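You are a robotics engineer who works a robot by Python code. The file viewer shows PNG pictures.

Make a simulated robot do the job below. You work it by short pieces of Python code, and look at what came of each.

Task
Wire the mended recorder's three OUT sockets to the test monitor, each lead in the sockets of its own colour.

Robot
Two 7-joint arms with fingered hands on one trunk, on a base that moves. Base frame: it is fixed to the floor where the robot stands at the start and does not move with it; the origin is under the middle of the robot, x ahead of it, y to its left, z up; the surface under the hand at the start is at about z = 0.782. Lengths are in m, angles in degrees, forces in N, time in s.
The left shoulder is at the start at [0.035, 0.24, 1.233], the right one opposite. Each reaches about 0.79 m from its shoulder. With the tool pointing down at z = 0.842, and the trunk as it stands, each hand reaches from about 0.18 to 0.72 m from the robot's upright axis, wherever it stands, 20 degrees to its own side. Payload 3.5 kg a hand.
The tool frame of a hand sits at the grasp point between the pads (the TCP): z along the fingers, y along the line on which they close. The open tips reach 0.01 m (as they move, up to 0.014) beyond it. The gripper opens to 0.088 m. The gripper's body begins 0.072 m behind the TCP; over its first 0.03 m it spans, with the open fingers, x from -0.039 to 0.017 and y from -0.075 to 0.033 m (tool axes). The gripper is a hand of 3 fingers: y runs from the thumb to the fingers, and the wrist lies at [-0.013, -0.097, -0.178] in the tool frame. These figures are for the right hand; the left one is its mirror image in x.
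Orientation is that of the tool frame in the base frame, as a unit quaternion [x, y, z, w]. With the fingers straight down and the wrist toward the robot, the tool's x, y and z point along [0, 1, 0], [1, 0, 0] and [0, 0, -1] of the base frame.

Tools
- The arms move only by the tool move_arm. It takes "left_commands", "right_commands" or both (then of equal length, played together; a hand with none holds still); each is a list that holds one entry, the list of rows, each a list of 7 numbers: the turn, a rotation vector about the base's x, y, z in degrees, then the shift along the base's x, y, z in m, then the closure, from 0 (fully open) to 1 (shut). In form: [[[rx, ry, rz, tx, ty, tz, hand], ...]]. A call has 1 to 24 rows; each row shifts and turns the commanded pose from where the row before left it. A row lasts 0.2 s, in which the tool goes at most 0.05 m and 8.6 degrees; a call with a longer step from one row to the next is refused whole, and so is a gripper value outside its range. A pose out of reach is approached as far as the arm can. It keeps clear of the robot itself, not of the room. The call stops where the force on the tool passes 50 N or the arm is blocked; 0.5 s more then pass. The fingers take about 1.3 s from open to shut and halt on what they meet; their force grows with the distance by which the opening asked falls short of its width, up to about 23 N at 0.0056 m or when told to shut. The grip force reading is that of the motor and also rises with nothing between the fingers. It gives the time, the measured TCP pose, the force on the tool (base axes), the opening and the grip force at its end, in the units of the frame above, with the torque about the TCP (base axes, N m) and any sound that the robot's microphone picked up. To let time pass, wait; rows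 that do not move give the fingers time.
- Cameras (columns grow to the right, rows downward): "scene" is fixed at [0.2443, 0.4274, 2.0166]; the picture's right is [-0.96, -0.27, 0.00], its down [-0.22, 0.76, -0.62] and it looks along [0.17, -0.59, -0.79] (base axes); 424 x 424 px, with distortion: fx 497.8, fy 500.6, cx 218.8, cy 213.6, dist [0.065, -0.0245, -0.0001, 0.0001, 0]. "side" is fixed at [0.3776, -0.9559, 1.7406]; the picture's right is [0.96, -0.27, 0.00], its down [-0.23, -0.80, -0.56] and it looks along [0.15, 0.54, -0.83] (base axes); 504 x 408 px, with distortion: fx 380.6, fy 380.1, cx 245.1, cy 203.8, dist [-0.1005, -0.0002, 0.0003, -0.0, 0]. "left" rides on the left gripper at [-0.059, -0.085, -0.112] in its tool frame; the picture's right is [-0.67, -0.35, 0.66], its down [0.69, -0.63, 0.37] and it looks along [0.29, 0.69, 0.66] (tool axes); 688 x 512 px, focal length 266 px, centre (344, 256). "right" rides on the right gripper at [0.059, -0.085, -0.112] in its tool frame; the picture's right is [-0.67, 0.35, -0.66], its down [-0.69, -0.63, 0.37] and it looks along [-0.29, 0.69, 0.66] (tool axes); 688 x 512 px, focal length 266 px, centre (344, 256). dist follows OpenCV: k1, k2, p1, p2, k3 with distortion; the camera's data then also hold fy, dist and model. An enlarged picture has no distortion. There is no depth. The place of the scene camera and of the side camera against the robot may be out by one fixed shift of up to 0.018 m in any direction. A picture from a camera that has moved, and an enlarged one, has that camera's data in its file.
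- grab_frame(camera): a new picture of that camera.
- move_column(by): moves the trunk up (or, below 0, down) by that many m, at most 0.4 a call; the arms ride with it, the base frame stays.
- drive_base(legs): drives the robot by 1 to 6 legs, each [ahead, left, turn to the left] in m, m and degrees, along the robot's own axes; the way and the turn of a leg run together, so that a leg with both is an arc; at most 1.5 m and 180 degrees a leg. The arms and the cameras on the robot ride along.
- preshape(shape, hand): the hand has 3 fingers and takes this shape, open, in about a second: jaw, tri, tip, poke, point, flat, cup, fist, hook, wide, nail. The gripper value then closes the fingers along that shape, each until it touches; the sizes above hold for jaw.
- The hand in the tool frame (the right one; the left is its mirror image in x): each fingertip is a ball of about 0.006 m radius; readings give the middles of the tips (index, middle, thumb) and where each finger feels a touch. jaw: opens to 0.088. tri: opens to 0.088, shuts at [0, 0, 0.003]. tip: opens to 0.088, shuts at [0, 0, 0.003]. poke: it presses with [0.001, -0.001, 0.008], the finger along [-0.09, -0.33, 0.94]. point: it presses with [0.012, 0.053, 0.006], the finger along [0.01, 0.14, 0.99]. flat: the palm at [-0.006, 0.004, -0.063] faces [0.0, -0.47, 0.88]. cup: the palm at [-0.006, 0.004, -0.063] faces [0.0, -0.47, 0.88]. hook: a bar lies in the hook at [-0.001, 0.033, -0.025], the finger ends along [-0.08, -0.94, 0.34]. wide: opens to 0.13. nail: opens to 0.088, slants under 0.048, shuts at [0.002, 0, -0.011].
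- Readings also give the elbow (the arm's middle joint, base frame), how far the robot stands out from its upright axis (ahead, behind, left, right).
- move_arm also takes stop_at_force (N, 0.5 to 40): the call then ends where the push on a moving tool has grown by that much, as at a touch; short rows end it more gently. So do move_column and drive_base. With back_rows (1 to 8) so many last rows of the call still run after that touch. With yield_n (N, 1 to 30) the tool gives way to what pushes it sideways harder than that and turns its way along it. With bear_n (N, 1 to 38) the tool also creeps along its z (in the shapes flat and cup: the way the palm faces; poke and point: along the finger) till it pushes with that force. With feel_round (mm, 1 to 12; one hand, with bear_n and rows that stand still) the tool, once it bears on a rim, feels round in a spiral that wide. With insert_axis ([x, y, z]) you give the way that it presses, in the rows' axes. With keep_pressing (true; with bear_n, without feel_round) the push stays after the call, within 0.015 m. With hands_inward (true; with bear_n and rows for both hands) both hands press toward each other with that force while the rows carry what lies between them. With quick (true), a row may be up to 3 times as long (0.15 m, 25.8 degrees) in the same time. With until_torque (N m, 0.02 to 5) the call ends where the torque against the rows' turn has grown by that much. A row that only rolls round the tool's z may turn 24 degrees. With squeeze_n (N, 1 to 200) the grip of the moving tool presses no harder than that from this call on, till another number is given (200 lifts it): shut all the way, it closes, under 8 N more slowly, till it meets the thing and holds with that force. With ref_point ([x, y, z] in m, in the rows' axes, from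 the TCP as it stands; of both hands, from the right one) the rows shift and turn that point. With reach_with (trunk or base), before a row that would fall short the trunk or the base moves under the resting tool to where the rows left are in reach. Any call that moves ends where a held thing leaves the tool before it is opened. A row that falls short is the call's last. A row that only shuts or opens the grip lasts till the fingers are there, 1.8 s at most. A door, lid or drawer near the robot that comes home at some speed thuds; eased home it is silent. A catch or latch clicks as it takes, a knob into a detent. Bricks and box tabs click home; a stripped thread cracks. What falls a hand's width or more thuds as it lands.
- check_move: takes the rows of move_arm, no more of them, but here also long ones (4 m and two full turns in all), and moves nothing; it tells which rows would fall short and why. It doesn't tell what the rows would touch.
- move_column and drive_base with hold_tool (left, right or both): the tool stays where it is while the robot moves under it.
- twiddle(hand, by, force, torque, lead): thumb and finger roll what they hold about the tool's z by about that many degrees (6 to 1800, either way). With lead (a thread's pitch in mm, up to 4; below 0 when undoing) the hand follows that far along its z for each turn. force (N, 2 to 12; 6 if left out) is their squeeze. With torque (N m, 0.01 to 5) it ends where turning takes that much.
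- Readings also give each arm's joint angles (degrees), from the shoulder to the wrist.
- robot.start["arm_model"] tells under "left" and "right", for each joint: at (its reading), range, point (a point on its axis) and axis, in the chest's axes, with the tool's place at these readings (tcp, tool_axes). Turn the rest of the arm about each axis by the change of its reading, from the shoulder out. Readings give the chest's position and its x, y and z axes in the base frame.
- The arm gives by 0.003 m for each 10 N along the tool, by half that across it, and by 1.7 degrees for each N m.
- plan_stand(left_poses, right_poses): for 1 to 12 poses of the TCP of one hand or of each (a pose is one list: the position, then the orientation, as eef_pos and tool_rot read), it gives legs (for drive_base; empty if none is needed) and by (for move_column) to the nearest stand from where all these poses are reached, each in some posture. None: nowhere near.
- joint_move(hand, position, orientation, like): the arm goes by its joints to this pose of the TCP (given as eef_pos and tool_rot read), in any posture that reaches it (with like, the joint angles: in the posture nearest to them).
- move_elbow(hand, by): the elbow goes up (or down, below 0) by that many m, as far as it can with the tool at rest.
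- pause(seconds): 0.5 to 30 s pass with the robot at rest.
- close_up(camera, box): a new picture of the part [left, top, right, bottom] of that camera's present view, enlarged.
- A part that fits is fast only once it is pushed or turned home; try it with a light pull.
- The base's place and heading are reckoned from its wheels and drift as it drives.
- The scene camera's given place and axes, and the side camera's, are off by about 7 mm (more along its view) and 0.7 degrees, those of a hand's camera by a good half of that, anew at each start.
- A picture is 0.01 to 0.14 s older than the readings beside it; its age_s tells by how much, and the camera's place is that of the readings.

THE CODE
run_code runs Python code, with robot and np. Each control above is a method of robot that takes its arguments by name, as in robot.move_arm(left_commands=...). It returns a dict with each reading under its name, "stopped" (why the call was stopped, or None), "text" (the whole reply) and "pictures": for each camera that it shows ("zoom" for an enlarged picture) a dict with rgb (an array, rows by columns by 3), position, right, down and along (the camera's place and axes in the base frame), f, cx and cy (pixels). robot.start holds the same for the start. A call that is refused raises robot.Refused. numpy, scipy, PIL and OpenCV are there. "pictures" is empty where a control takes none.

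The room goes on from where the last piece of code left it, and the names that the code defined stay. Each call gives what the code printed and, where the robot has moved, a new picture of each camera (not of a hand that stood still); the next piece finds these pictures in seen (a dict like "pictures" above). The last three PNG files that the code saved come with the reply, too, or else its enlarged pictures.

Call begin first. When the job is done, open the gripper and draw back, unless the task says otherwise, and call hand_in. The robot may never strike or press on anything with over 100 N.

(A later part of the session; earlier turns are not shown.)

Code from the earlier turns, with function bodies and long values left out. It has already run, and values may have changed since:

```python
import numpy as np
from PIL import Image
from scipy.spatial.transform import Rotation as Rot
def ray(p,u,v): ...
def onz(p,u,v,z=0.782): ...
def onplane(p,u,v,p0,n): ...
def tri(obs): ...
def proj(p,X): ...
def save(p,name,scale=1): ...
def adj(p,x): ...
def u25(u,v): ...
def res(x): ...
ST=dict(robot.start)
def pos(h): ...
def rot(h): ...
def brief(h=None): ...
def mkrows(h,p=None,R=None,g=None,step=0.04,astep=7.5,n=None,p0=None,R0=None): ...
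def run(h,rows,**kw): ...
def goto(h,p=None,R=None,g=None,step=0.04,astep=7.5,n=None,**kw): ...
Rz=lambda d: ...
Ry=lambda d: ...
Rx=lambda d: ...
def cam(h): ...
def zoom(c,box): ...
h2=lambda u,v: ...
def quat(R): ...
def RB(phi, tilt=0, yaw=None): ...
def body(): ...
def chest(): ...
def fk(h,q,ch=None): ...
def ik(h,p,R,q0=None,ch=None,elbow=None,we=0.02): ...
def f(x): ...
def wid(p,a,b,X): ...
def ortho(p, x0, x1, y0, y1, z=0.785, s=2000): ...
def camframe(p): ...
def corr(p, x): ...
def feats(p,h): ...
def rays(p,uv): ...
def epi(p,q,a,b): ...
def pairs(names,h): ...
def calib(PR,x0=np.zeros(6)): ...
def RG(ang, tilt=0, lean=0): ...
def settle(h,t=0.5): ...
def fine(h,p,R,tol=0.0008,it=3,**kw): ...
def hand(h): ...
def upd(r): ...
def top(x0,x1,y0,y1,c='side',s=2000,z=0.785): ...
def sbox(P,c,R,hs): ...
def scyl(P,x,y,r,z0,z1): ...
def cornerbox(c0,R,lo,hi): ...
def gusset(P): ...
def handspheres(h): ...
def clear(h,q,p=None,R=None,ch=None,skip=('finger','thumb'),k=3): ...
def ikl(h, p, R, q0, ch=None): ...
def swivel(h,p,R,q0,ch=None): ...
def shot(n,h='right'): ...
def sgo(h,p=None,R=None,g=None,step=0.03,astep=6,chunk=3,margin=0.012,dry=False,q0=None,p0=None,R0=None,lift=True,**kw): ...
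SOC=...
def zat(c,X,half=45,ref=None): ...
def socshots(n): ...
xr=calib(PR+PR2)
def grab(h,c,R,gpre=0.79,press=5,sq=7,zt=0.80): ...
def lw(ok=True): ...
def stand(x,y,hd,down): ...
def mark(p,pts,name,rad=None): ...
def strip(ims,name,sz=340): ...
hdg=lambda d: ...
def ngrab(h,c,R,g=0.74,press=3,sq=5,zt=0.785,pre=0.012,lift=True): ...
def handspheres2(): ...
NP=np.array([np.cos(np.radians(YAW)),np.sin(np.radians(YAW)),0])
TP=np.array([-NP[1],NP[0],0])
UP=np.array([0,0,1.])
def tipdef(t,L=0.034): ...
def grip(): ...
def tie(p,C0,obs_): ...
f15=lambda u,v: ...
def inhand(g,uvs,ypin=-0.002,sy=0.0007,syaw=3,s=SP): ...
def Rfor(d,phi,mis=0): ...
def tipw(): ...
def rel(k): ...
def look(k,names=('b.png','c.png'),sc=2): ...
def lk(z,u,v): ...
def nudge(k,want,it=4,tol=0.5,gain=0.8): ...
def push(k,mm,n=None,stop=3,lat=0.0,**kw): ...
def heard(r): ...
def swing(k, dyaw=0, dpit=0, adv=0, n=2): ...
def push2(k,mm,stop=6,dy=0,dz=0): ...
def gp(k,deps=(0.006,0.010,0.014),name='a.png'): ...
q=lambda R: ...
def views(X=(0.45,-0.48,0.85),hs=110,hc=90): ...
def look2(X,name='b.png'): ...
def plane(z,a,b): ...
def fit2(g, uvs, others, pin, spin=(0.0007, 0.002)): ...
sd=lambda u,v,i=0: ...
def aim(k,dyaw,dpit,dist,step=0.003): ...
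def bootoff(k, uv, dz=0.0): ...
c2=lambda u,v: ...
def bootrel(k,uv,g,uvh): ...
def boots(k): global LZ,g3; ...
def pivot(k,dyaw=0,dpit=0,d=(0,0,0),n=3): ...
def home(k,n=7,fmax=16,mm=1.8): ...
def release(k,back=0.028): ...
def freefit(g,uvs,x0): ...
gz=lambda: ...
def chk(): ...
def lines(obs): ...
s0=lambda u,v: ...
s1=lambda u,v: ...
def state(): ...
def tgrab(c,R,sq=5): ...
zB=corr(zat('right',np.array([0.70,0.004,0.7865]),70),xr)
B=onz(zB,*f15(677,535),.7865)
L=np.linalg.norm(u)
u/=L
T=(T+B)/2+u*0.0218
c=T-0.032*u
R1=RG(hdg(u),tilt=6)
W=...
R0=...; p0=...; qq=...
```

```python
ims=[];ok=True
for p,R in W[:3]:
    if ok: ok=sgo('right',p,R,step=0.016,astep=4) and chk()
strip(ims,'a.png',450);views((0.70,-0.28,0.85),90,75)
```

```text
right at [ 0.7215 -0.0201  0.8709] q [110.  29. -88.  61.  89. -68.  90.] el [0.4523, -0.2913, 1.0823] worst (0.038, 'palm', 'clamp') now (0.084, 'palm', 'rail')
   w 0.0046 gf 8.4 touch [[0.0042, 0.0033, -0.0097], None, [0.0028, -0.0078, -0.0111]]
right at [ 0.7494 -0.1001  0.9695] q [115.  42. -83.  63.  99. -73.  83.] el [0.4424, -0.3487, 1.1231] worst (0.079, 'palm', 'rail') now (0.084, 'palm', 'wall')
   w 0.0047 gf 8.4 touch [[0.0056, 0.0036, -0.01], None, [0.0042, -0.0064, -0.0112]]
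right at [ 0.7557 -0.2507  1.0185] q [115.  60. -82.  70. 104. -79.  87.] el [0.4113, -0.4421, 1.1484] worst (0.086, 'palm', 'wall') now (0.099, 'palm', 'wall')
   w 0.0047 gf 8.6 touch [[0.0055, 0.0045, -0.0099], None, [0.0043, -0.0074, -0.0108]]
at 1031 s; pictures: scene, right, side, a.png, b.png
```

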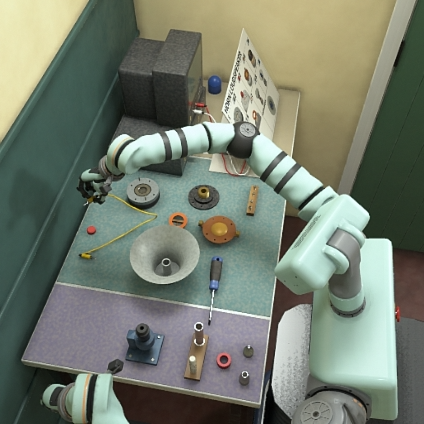

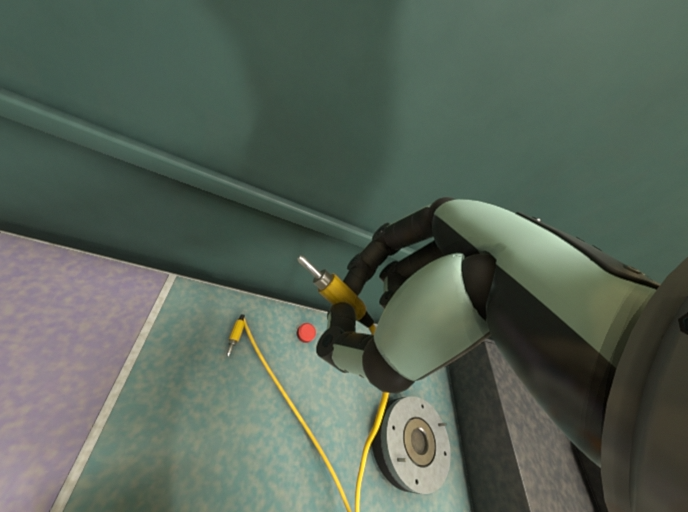

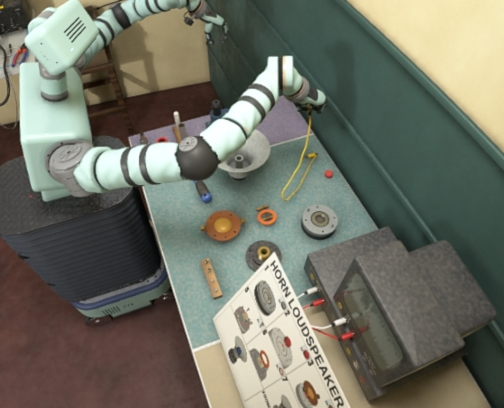

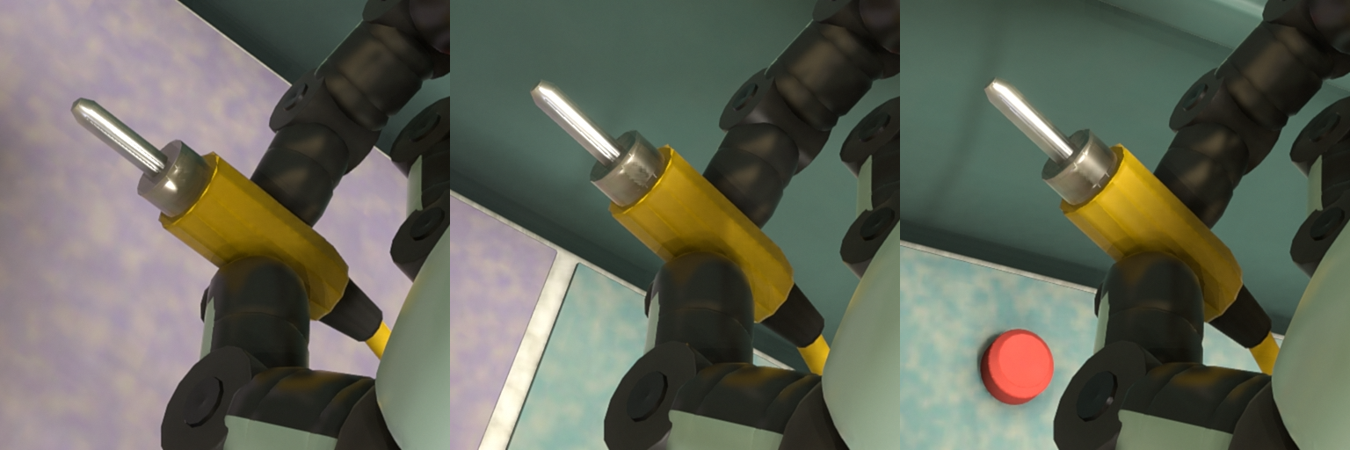

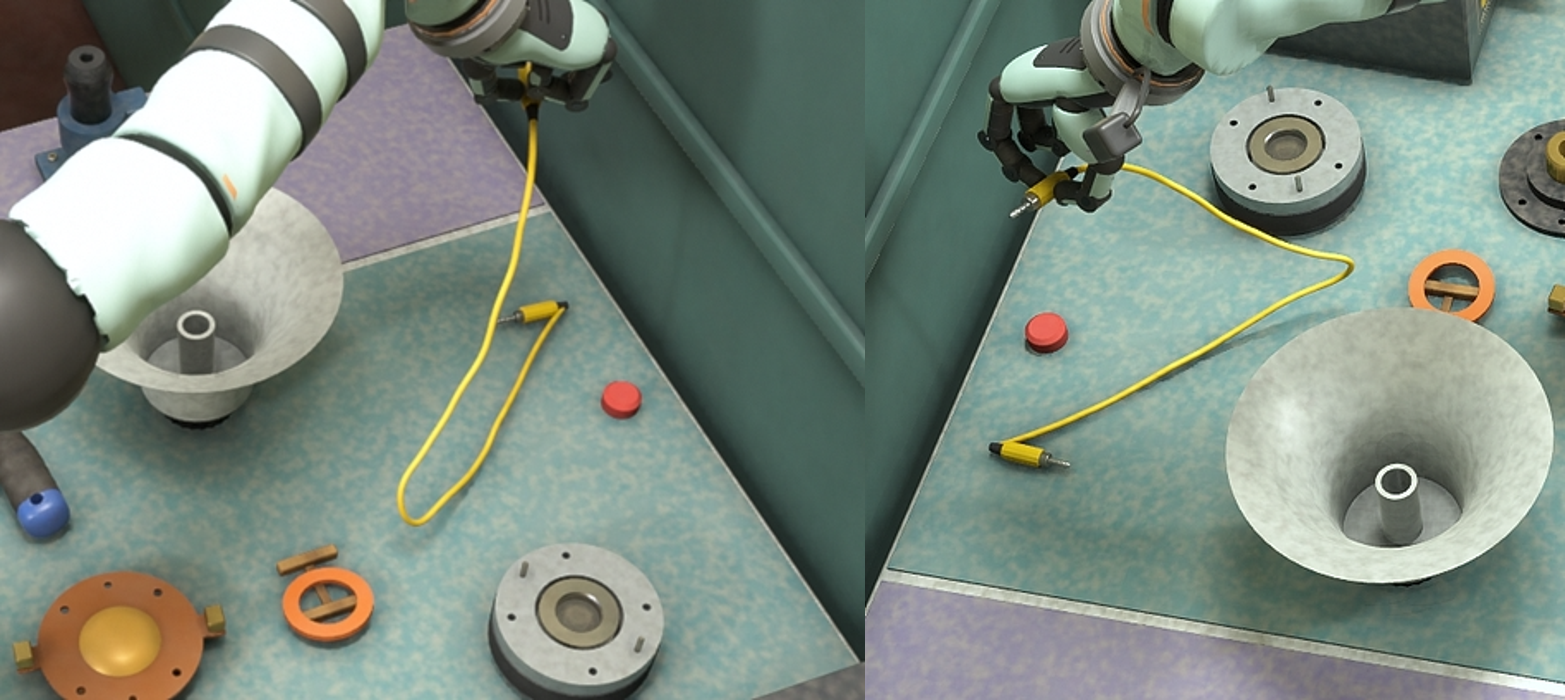

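```python
ims=[];ok=True
for i in range(2):
    if ok and ST['right_elbow'][2]>1.08:
        upd(robot.move_elbow(hand='right',by=-0.035));print(ST['right_elbow'],ST['right_joint angles']);ok=ST['right_width']>0.003
for p,R in W[3:]:
    if ok: ok=sgo('right',p,R,step=0.016,astep=4) and chk()
strip(ims,'a.png',450);views((0.68,-0.40,0.85),100,85)
```

```text
[0.4215, -0.4449, 1.1109] [106.2, 58.2, -64.5, 70.1, 97.5, -89.0, 88.4]
[0.4307, -0.4361, 1.0835] [99.9, 54.7, -49.7, 70.0, 92.5, -98.5, 89.3]
right at [ 0.7094 -0.4178  1.0225] q [  95.   76.  -52.   84.   97. -112.  116.] el [0.3713, -0.5257, 1.0944] worst (0.106, 'palm', 'wall') now (0.143, 'upper', 'board')
   w 0.0048 gf 8.5 touch [[0.0048, 0.0034, -0.01], None, [0.0041, -0.0081, -0.0109]]
right at [ 0.6209 -0.5509  0.9766] q [  90.   91.  -65.  101.   99. -134.  158.] el [0.3063, -0.5755, 1.1038] worst (0.098, 'palm', 'board') now (0.098, 'palm', 'board')
   w 0.0045 gf 8.4 touch [[0.0026, 0.0037, -0.01], None, [0.0034, -0.0066, -0.0113]]
at 1041 s; pictures: scene, right, side, a.png, b.png
```

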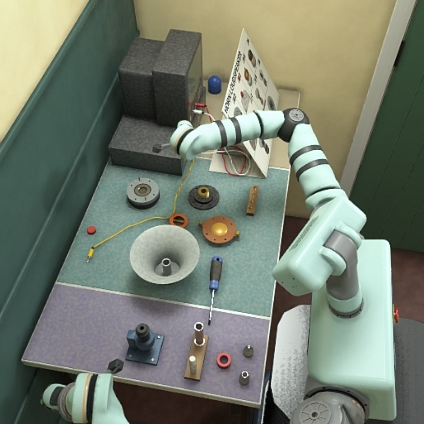

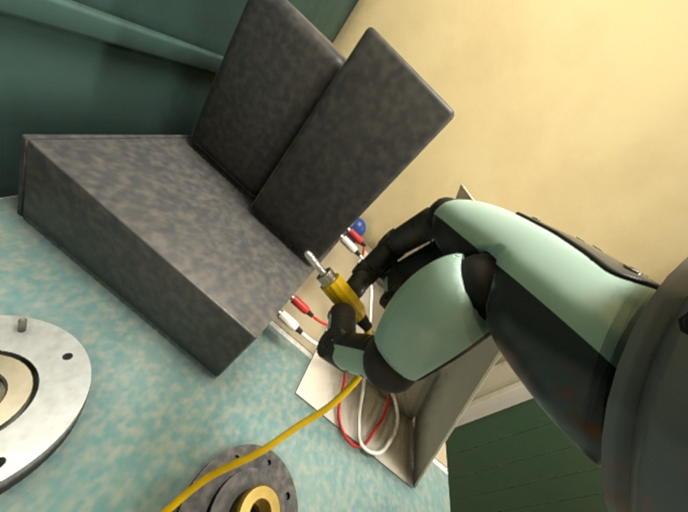

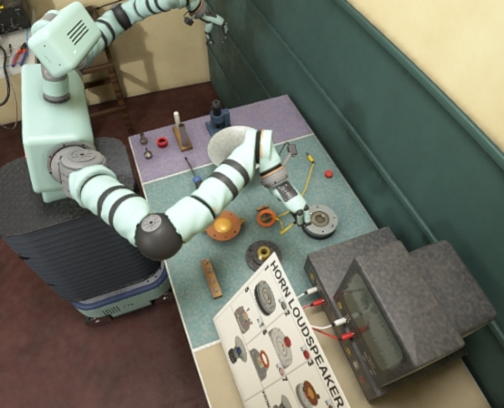

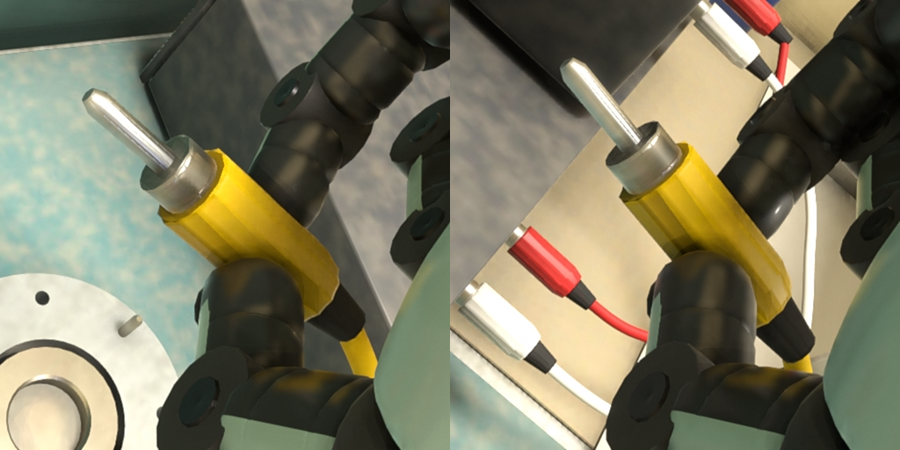

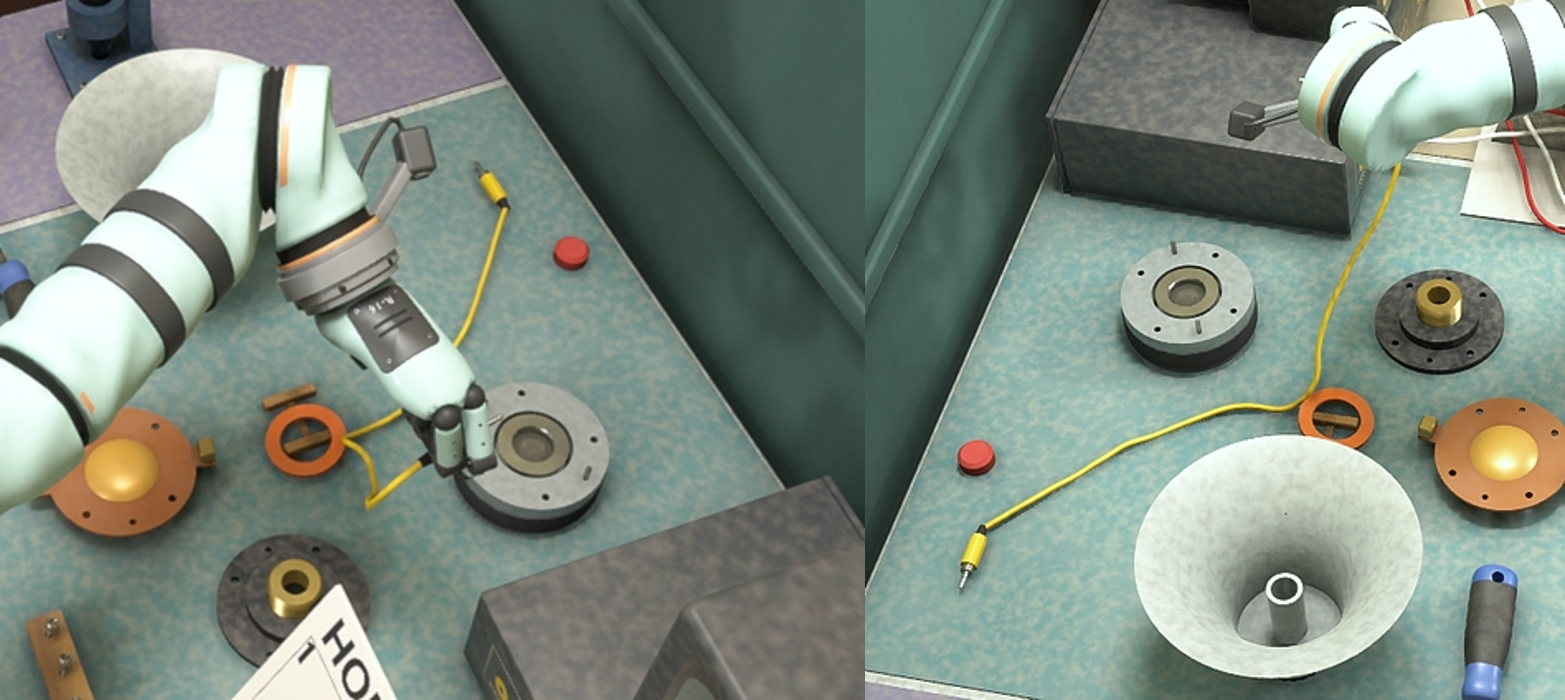

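```python
ims=[]
ok=sgo('right',[0.606,-0.615,0.92],RB(16,5,8),step=0.014,astep=4) and chk()
if ok:
    upd(robot.move_column(by=0.05,hold_tool='both'));body();print(ST['right_elbow'],ST['right_joint angles'])
    for i in range(3):
        if ST['right_elbow'][2]>1.04 and ST['right_width']>0.003: upd(robot.move_elbow(hand='right',by=-0.035));print(ST['right_elbow'],ST['right_joint angles'])
    ok=sgo('right',[0.597,-0.636,0.835],RB(14,4,7),step=0.012,astep=4,lift=False,stop_at_force=5) and chk()
settle('right');hand('right');views((0.68,-0.42,0.85),100,85)
g1=corr(zoom('right',[275,240,390,326]),xr);Image.fromarray(g1['rgb']).resize((1032,768),Image.BICUBIC).save('a.png')
tipT=np.array([0.036,0.001,-0.008]);LZ=look2(tipw(),'c.png')
```

```text
right at [ 0.6056 -0.6145  0.923 ] q [  81.   94.  -66.   97.   90. -121.  152.] el [0.2883, -0.5878, 1.0941] worst (0.053, 'palm', 'board') now (0.053, 'palm', 'board')
   w 0.0055 gf 8.3 touch [[0.0033, 0.0027, -0.0106], None, [0.0023, -0.0067, -0.0112]]
base [0.0104, -0.1014, 5.4] chest [0.0493, -0.0965, 1.098] tilt 11.8 travel [-0.179, 0.276] out [0.665, 0.245, 0.525, 0.602]
[0.2909, -0.5771, 1.1242] [74.2, 85.7, -71.0, 90.2, 82.3, -113.6, 151.8]
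[0.2871, -0.5817, 1.0939] [61.2, 82.5, -52.2, 89.8, 79.7, -120.5, 150.3]
[0.2842, -0.5785, 1.0634] [51.8, 77.2, -36.3, 89.1, 75.8, -127.0, 148.0]
[0.2833, -0.5724, 1.0194] [44.9, 69.5, -20.5, 88.9, 69.6, -134.2, 143.6]
right at [ 0.5966 -0.6368  0.8348] q [  39.   67.  -24.   83.   59. -119.  140.] el [0.2738, -0.5684, 0.9975] worst (0.055, 'palm', 'board') now (0.055, 'palm', 'rec')
   w 0.0048 gf 8.4 touch [[0.0025, 0.0031, -0.0096], None, [0.0026, -0.0074, -0.0113]]
right p [ 0.5967 -0.6367  0.8348] w 0.0048 gf 8.6 F [-0.42, -0.04, 0.15] [0.3, 0.6, -0.9] 
   tips [[0.0032, 0.0056, -0.0102], [-0.0074, -0.0023, -0.0484], [0.0017, -0.0123, -0.0112]] 
   touch [[0.0032, 0.0029, -0.0093], None, [0.0025, -0.008, -0.0117]]
at 1053 s; pictures: scene, right, side, b.png, a.png, c.png
```

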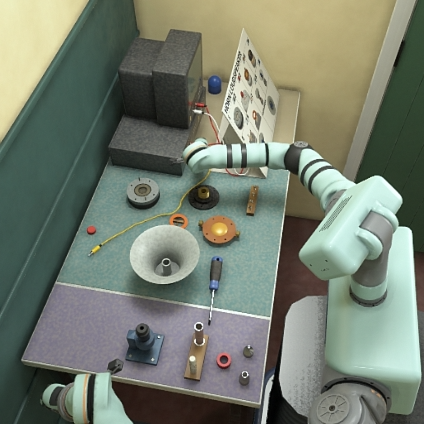

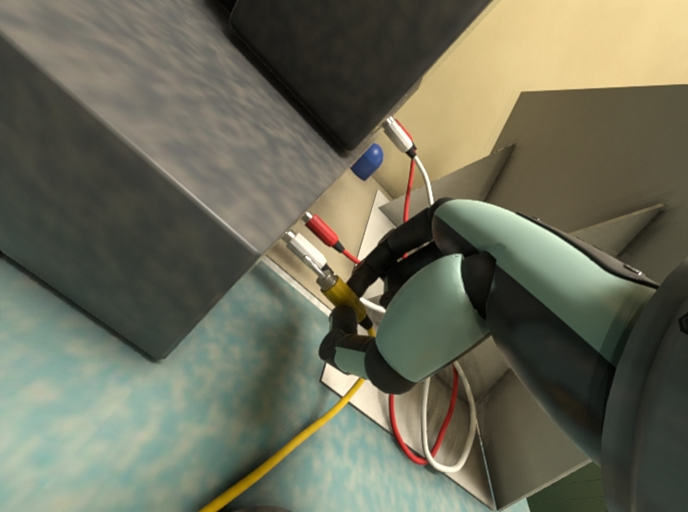

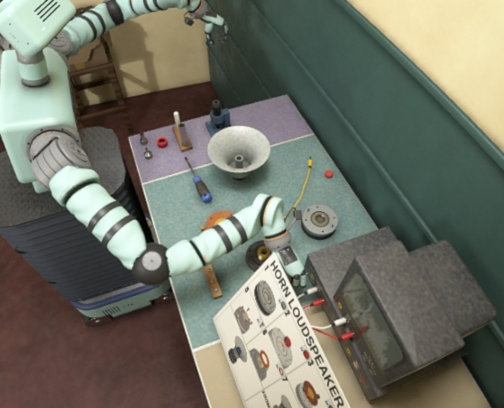

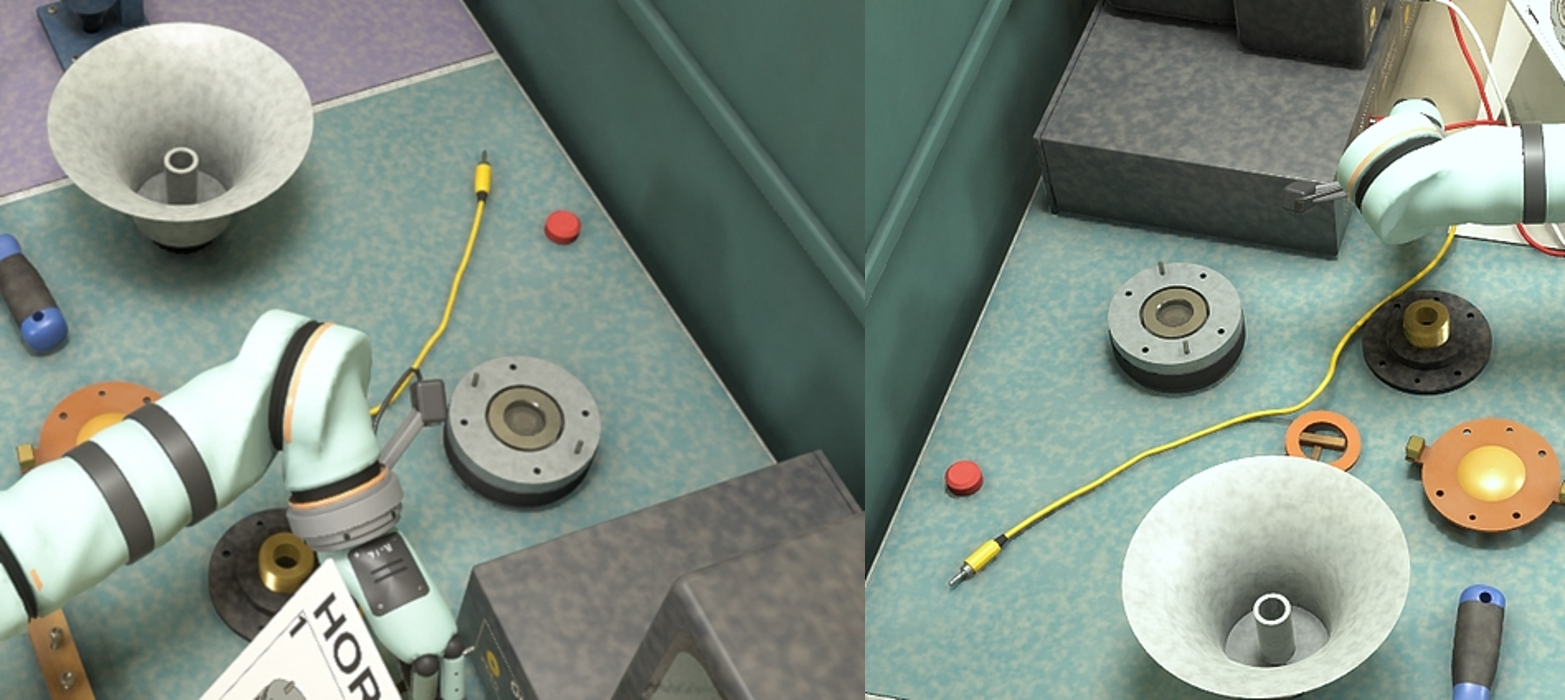

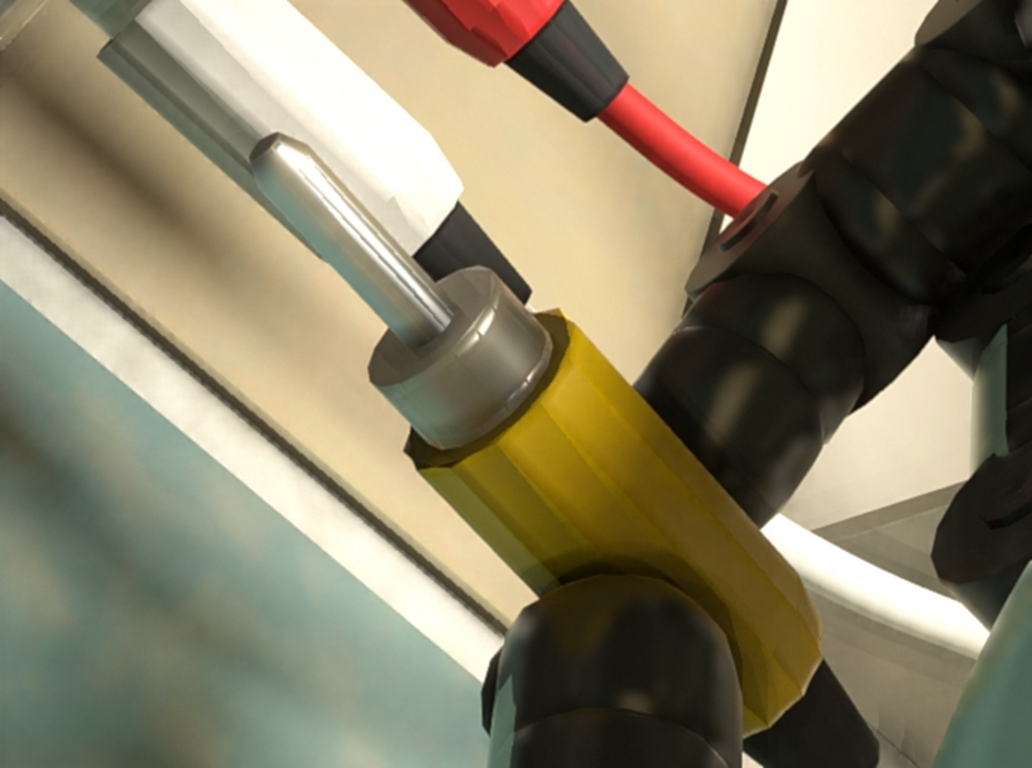

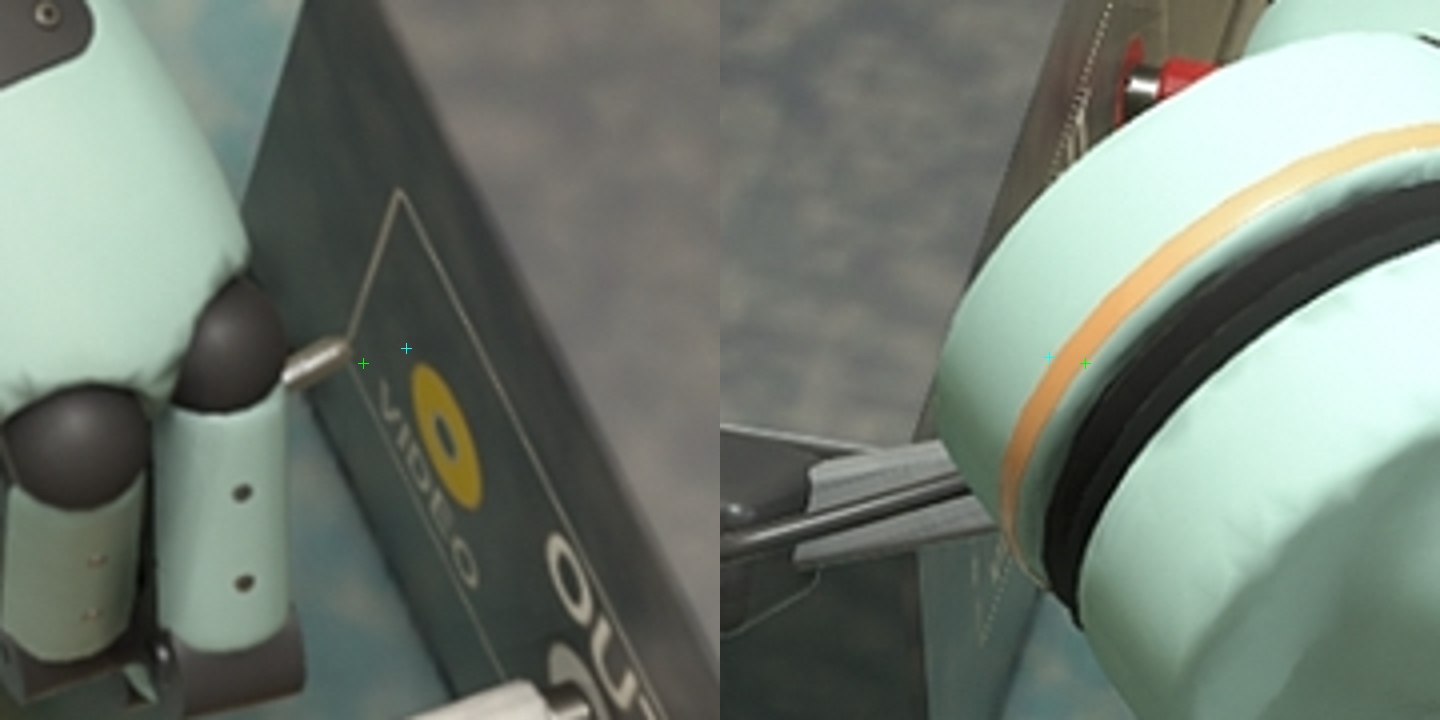

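```python
tipT,dT=lines([(LZ[0],sd(351,346),sd(288,380),1),(g1,f15(264,148),f15(782,697),1)])
pin=np.array([0.003,-0.0025,-0.0095]);d2=(tipT-pin)/np.linalg.norm(tipT-pin);dw=rot('right')@d2
print('from pinch',d2,'world',hdg(dw),np.degrees(np.arcsin(dw[2])),'hand-plane resid',np.degrees(plane(g1,f15(264,148),f15(782,697))@dw),'side resid',np.degrees(plane(LZ[0],sd(351,346),sd(288,380))@dw))
print(rel('oy'))
```

```text
tip [ 0.6295 -0.6294  0.847 ] [0.0016 0.0016] tool [ 0.0343 -0.0002 -0.0103] world hdg 10.1 pitch 9.5 tool pitch -6.1 yaw -0.7 res [-0. -0.]
from pinch [ 0.9969  0.074  -0.0259] world 4.111352094386262 6.23263032668392 hand-plane resid -0.688415324679454 side resid -6.587144055652805
[-14.478    5.017   23.9636]
at 1053 s; pictures: none, as the robot has not moved
```

```python
R1=Rot.from_rotvec(np.radians(UP*(-2)+TP*6)).as_matrix()@Rot.from_rotvec(np.radians(-NP*2)).as_matrix()@rot('right')
for dep in (-0.006,0.004,0.016):
    p=SOC['oy']+dep*NP-R1@tipT
    qq,e=ikl('right',p,R1,np.array(ST['right_joint angles'],float));print(dep,p.round(3),qq.round(0),round(e,4),clear('right',qq,p,R1,skip=(),k=3))
pre=SOC['oy']-0.007*NP-R1@tipT
ok=sgo('right',pre,R1,step=0.005,astep=2,lift=False,margin=0.006,stop_at_force=4);settle('right')
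nudge('oy',[-6,0,0],gain=0.55,it=2,tol=0.8);hand('right')
g2=corr(zoom('right',[275,240,390,326]),xr);Image.fromarray(g2['rgb']).resize((1032,768),Image.BICUBIC).save('a.png')
LZ=look('oy');Image.fromarray(LZ[0]['rgb']).resize((1008,816),Image.BICUBIC).save('c.png')
```

```text
-0.006 [ 0.604 -0.64   0.815] [  45.   61.  -30.   71.   56. -119.  136.] 0.0001 [(0.023, 'finger', 'rec'), (0.025, 'thumb', 'table'), (0.038, 'thumb', 'plate')]
0.004 [ 0.614 -0.64   0.815] [  47.   60.  -31.   68.   54. -117.  134.] 0.0001 [(0.013, 'finger', 'rec'), (0.025, 'thumb', 'table'), (0.043, 'thumb', 'plate')]
0.016 [ 0.626 -0.639  0.815] [  50.   59.  -32.   64.   53. -115.  132.] 0.0 [(0.001, 'finger', 'rec'), (0.025, 'thumb', 'table'), (0.039, 'finger', 'mon')]
right at [ 0.6035 -0.6392  0.8153] q [  44.   62.  -28.   73.   56. -120.  137.] el [0.2969, -0.549, 0.9835] worst (0.031, 'palm', 'rec') now (0.031, 'palm', 'rec')
    [-5.8522 -0.8414  0.7791]
    [-5.5595 -0.961  -0.5209]
right p [ 0.6047 -0.6413  0.814 ] w 0.0045 gf 8.0 F [0.03, 0.08, -0.04] [-0.2, 1.2, 0.6] 
   tips [[0.0027, 0.0073, -0.0097], [-0.0074, -0.0023, -0.0484], [0.0017, -0.0123, -0.0112]] 
   touch [[0.0034, 0.0027, -0.0098], None, [0.0024, -0.0076, -0.012]]
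at 1058 s; pictures: scene, right, side, a.png, b.png, c.png
```

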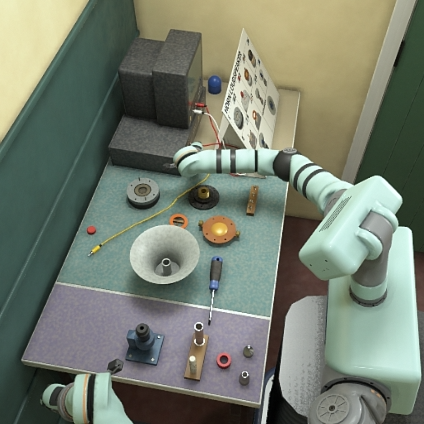

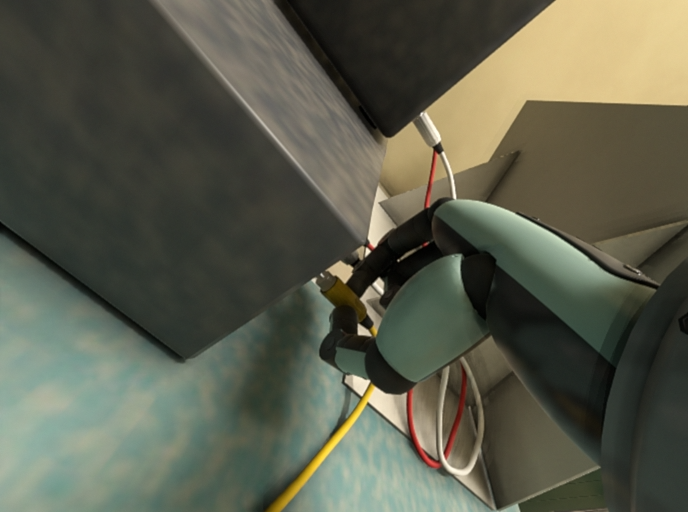

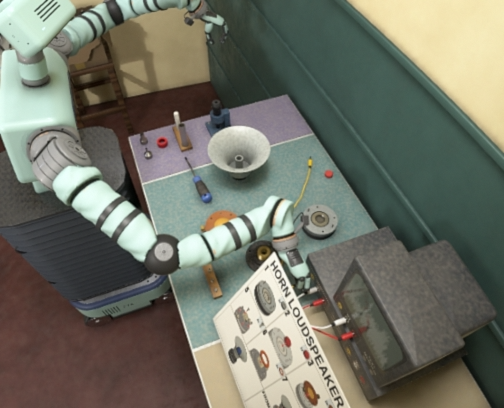

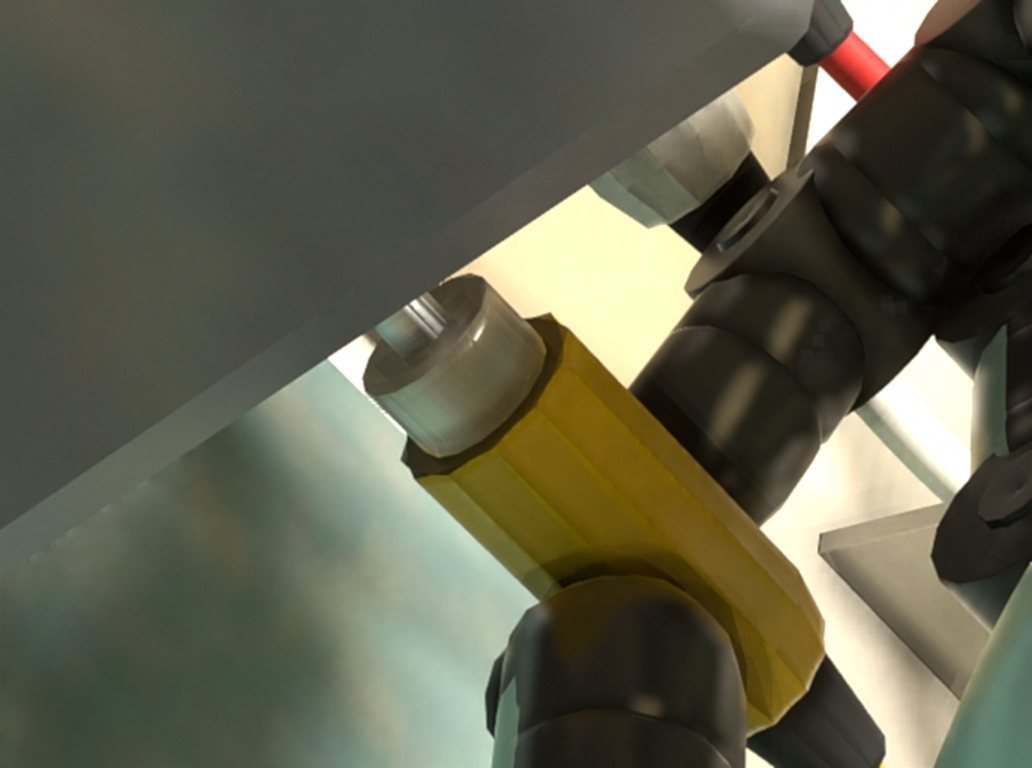

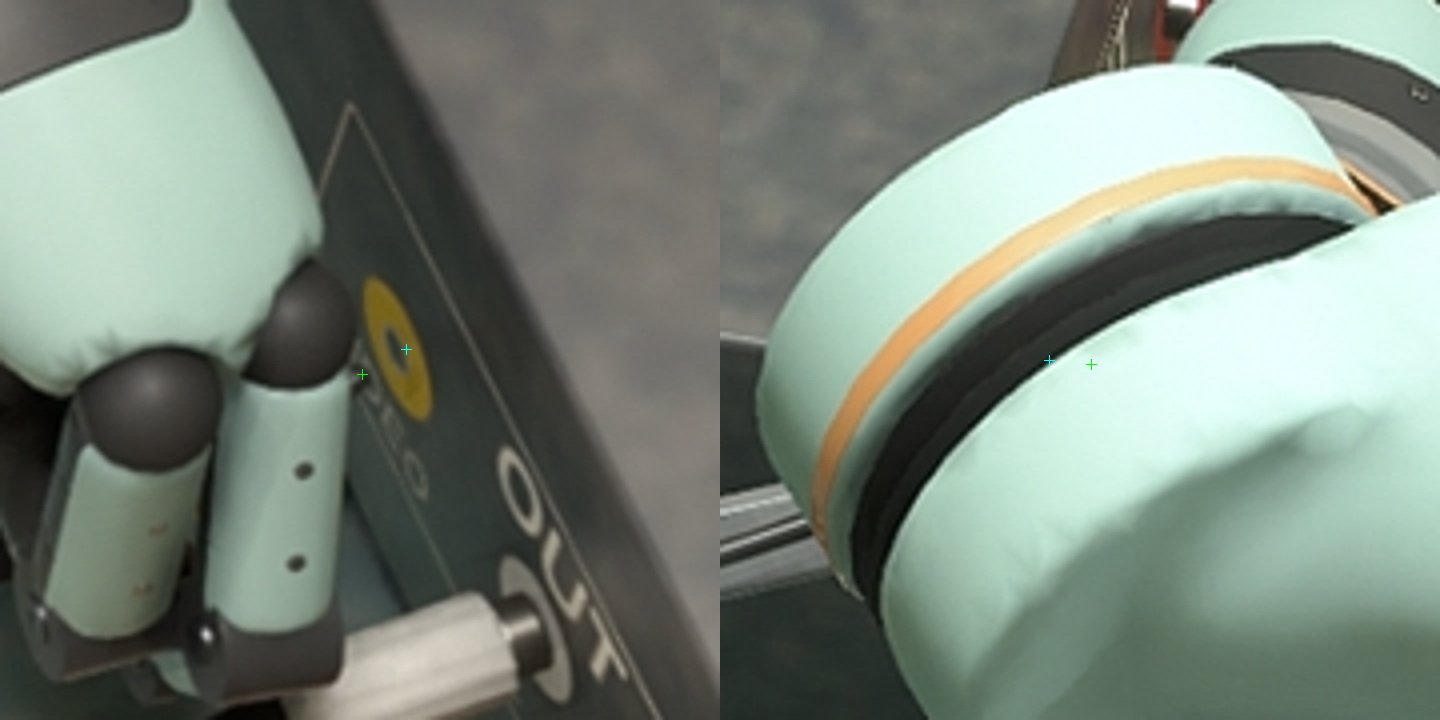

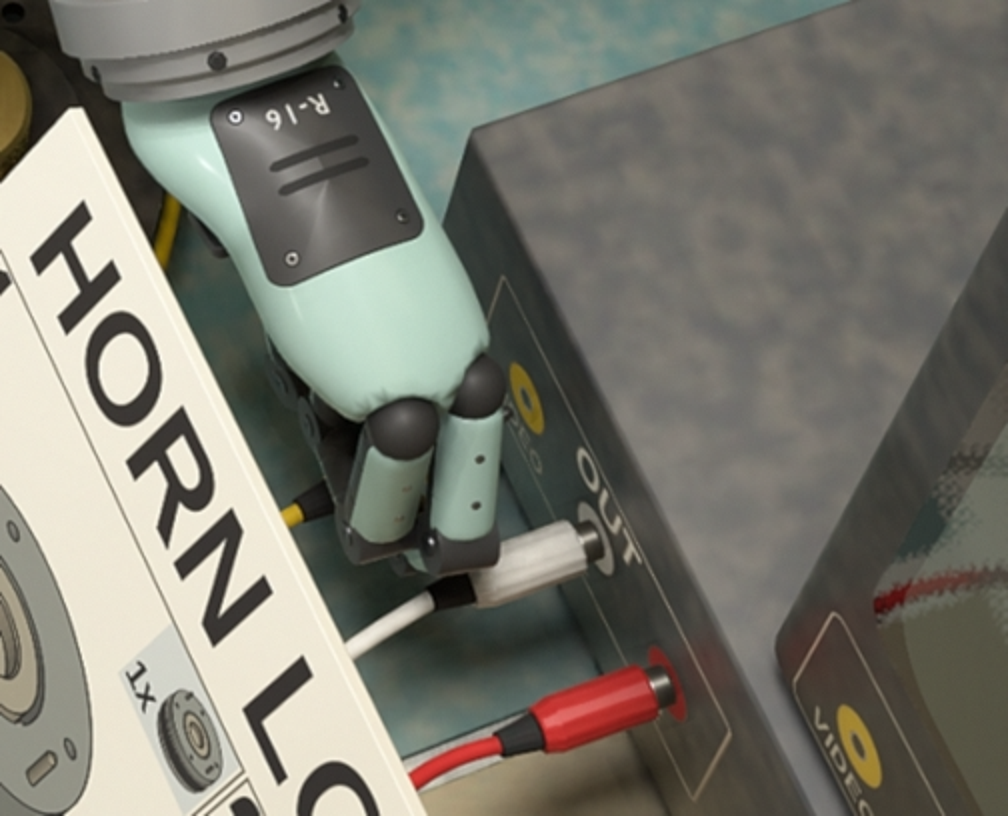

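```python
X,e=tri([(LZ[0],*(np.array(lk(LZ[0],368,375)[1:])+[2,0])),(g2,*f15(255,160))]);print(X,e)
tipT=rot('right').T@(X-pos('right'));print(tipT,rel('oy'))
aim('oy',-2,0,3.5);st0=state()
nudge('oy',[-2.5,0,0],gain=0.55,it=2,tol=0.7);print(st0,state())
LZ=look('oy');Image.fromarray(LZ[0]['rgb']).resize((1008,816),Image.BICUBIC).save('c.png')
g3=corr(zoom('right',[275,240,390,326]),xr);Image.fromarray(np.hstack([g2['rgb'],g3['rgb']])).save('a.png')
```

```text
[ 0.6397 -0.6343  0.8204] [0.0011 0.0011]
[ 0.0352 -0.0011 -0.0085] [-4.6847 -0.5774 -2.5493]
right at [ 0.6046 -0.639   0.8173] q [  45.   61.  -28.   71.   57. -123.  138.] el [0.2985, -0.5421, 0.9797] worst (0.028, 'palm', 'rec') now (0.03, 'palm', 'rec')
[-4.5962  0.4791  0.4954]
    [-3.4784 -0.7978 -0.5046]
    [-3.7314 -0.0795  0.8954]
[2.7 1.7] [2.7 1.7]
at 1062 s; pictures: scene, right, side, b.png, c.png, a.png
```

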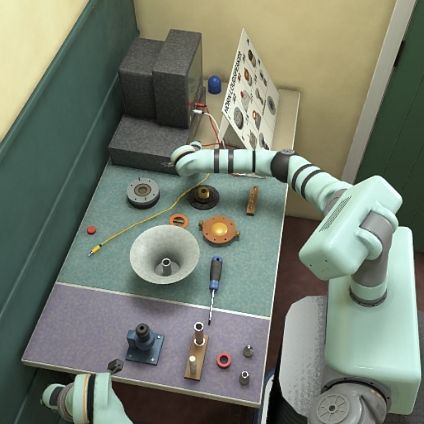

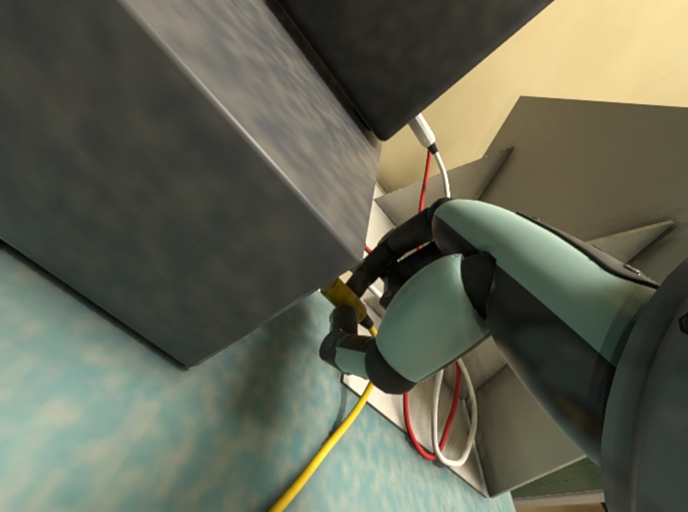

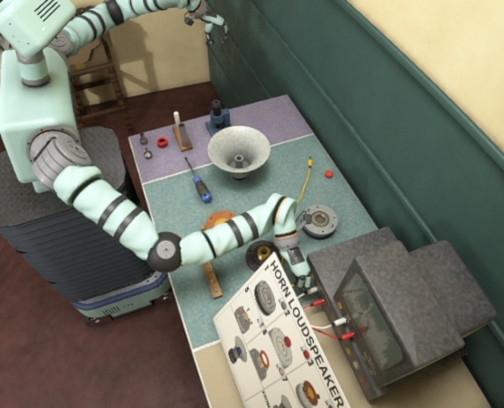

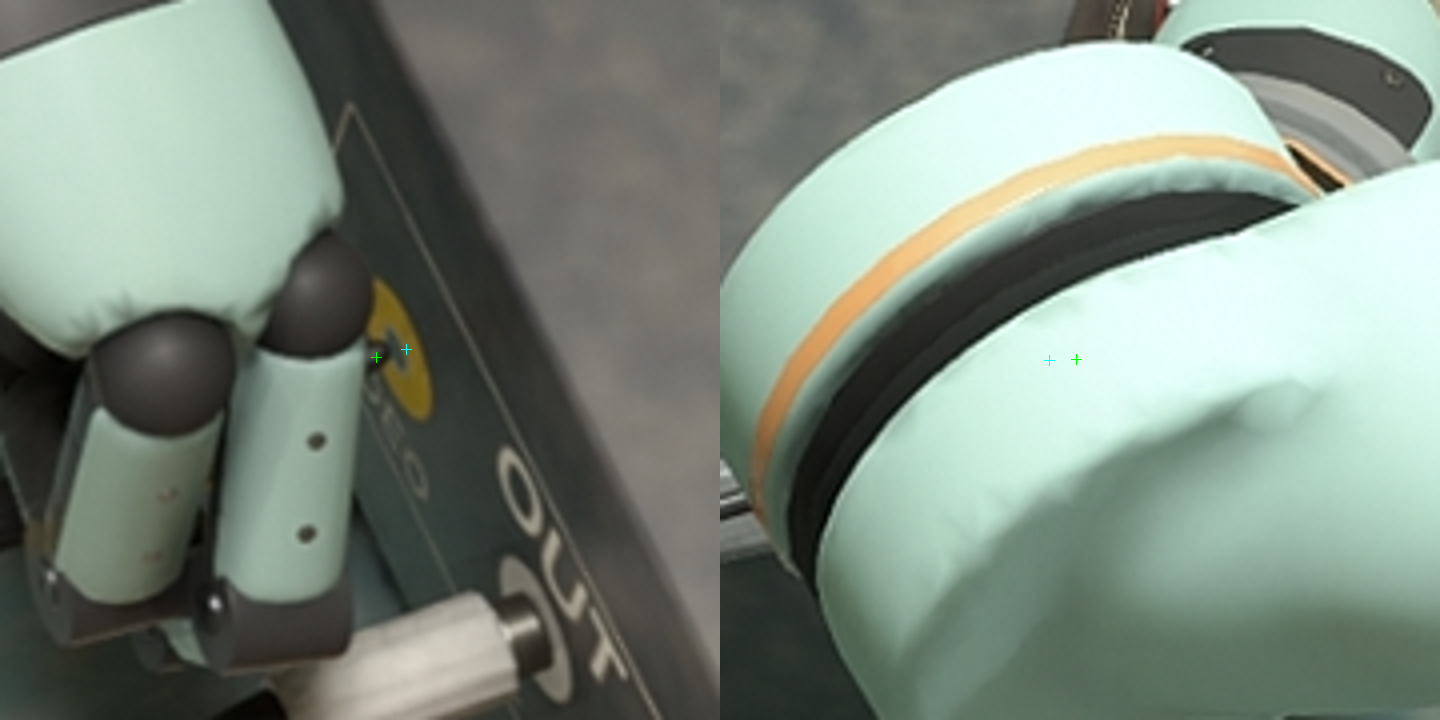

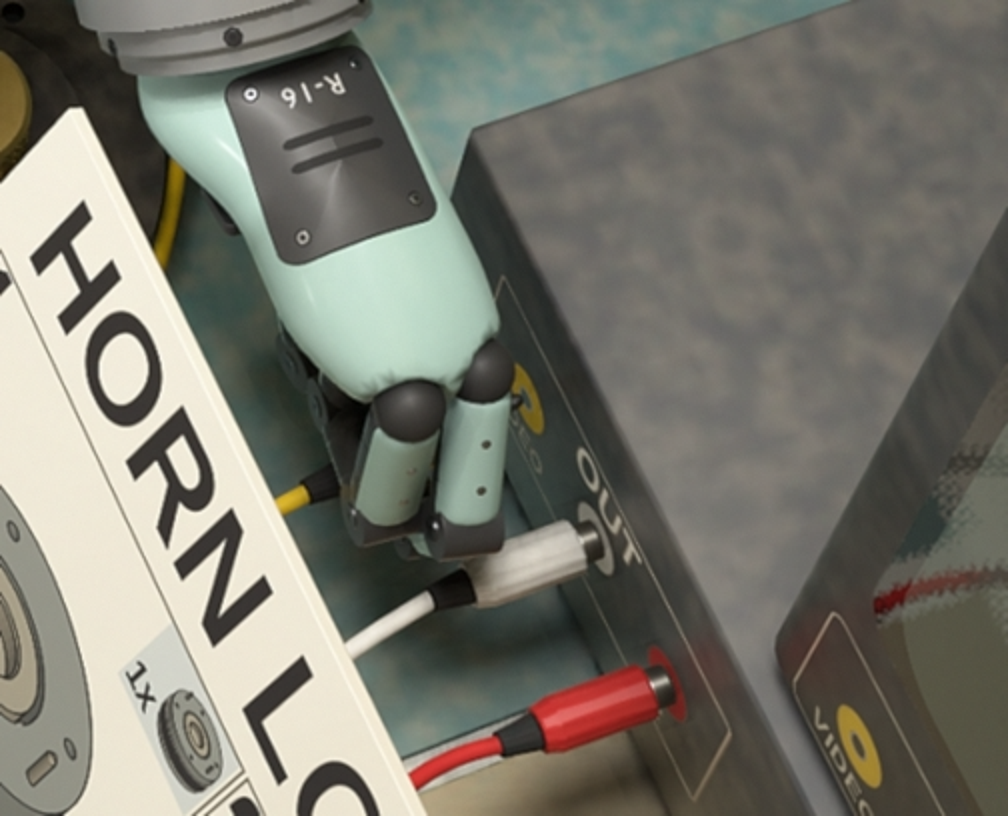

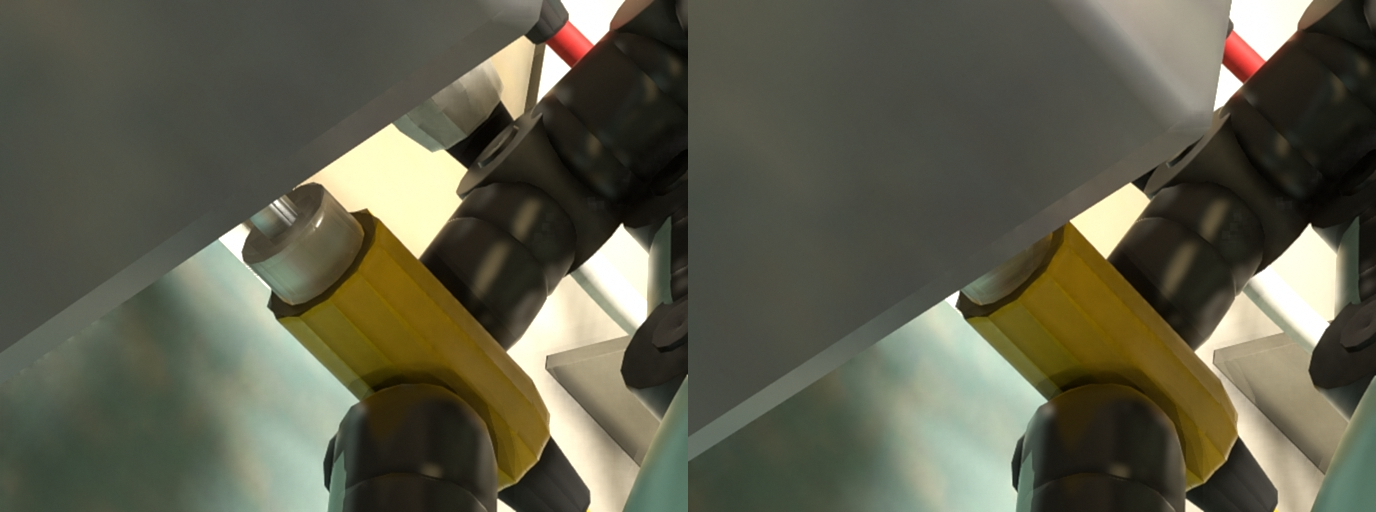

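```python
st0=state()
for i in range(4):
    r=push('oy',1.6,stop=2.0,lat=0.5 if i<2 else 0.2);print(state())
    if r['stopped'] or np.abs(state()-st0).max()>1.8 or -np.array(ST['right_mean force'])@NP>1.5: break
hand('right');boots('oy')
```

```text
rel [ 0.7 -0.3  1.1] F [-0.2 -0.  -0.5] w 0.0045 []
[2.7 1.7]
rel [ 1.2 -0.1 -0.8] F [-1.  -0.6 -0.2] w 0.0045 []
[2.7 1.7]
rel [ 1.2 -0.  -1.1] F [-1.7 -0.8 -0.3] w 0.0044 []
[2.7 1.7]
right p [ 0.6103 -0.6392  0.8155] w 0.0044 gf 8.5 F [-1.65, -0.91, -0.3] [-2.0, -0.6, -0.7] 
   tips [[0.0027, 0.0073, -0.0097], [-0.0074, -0.0023, -0.0484], [0.0017, -0.0123, -0.0112]] 
   touch [[0.0029, 0.0029, -0.0089], None, [0.001, -0.0083, -0.0112]]
at 1066 s; pictures: scene, right, side, a.png, b.png
```

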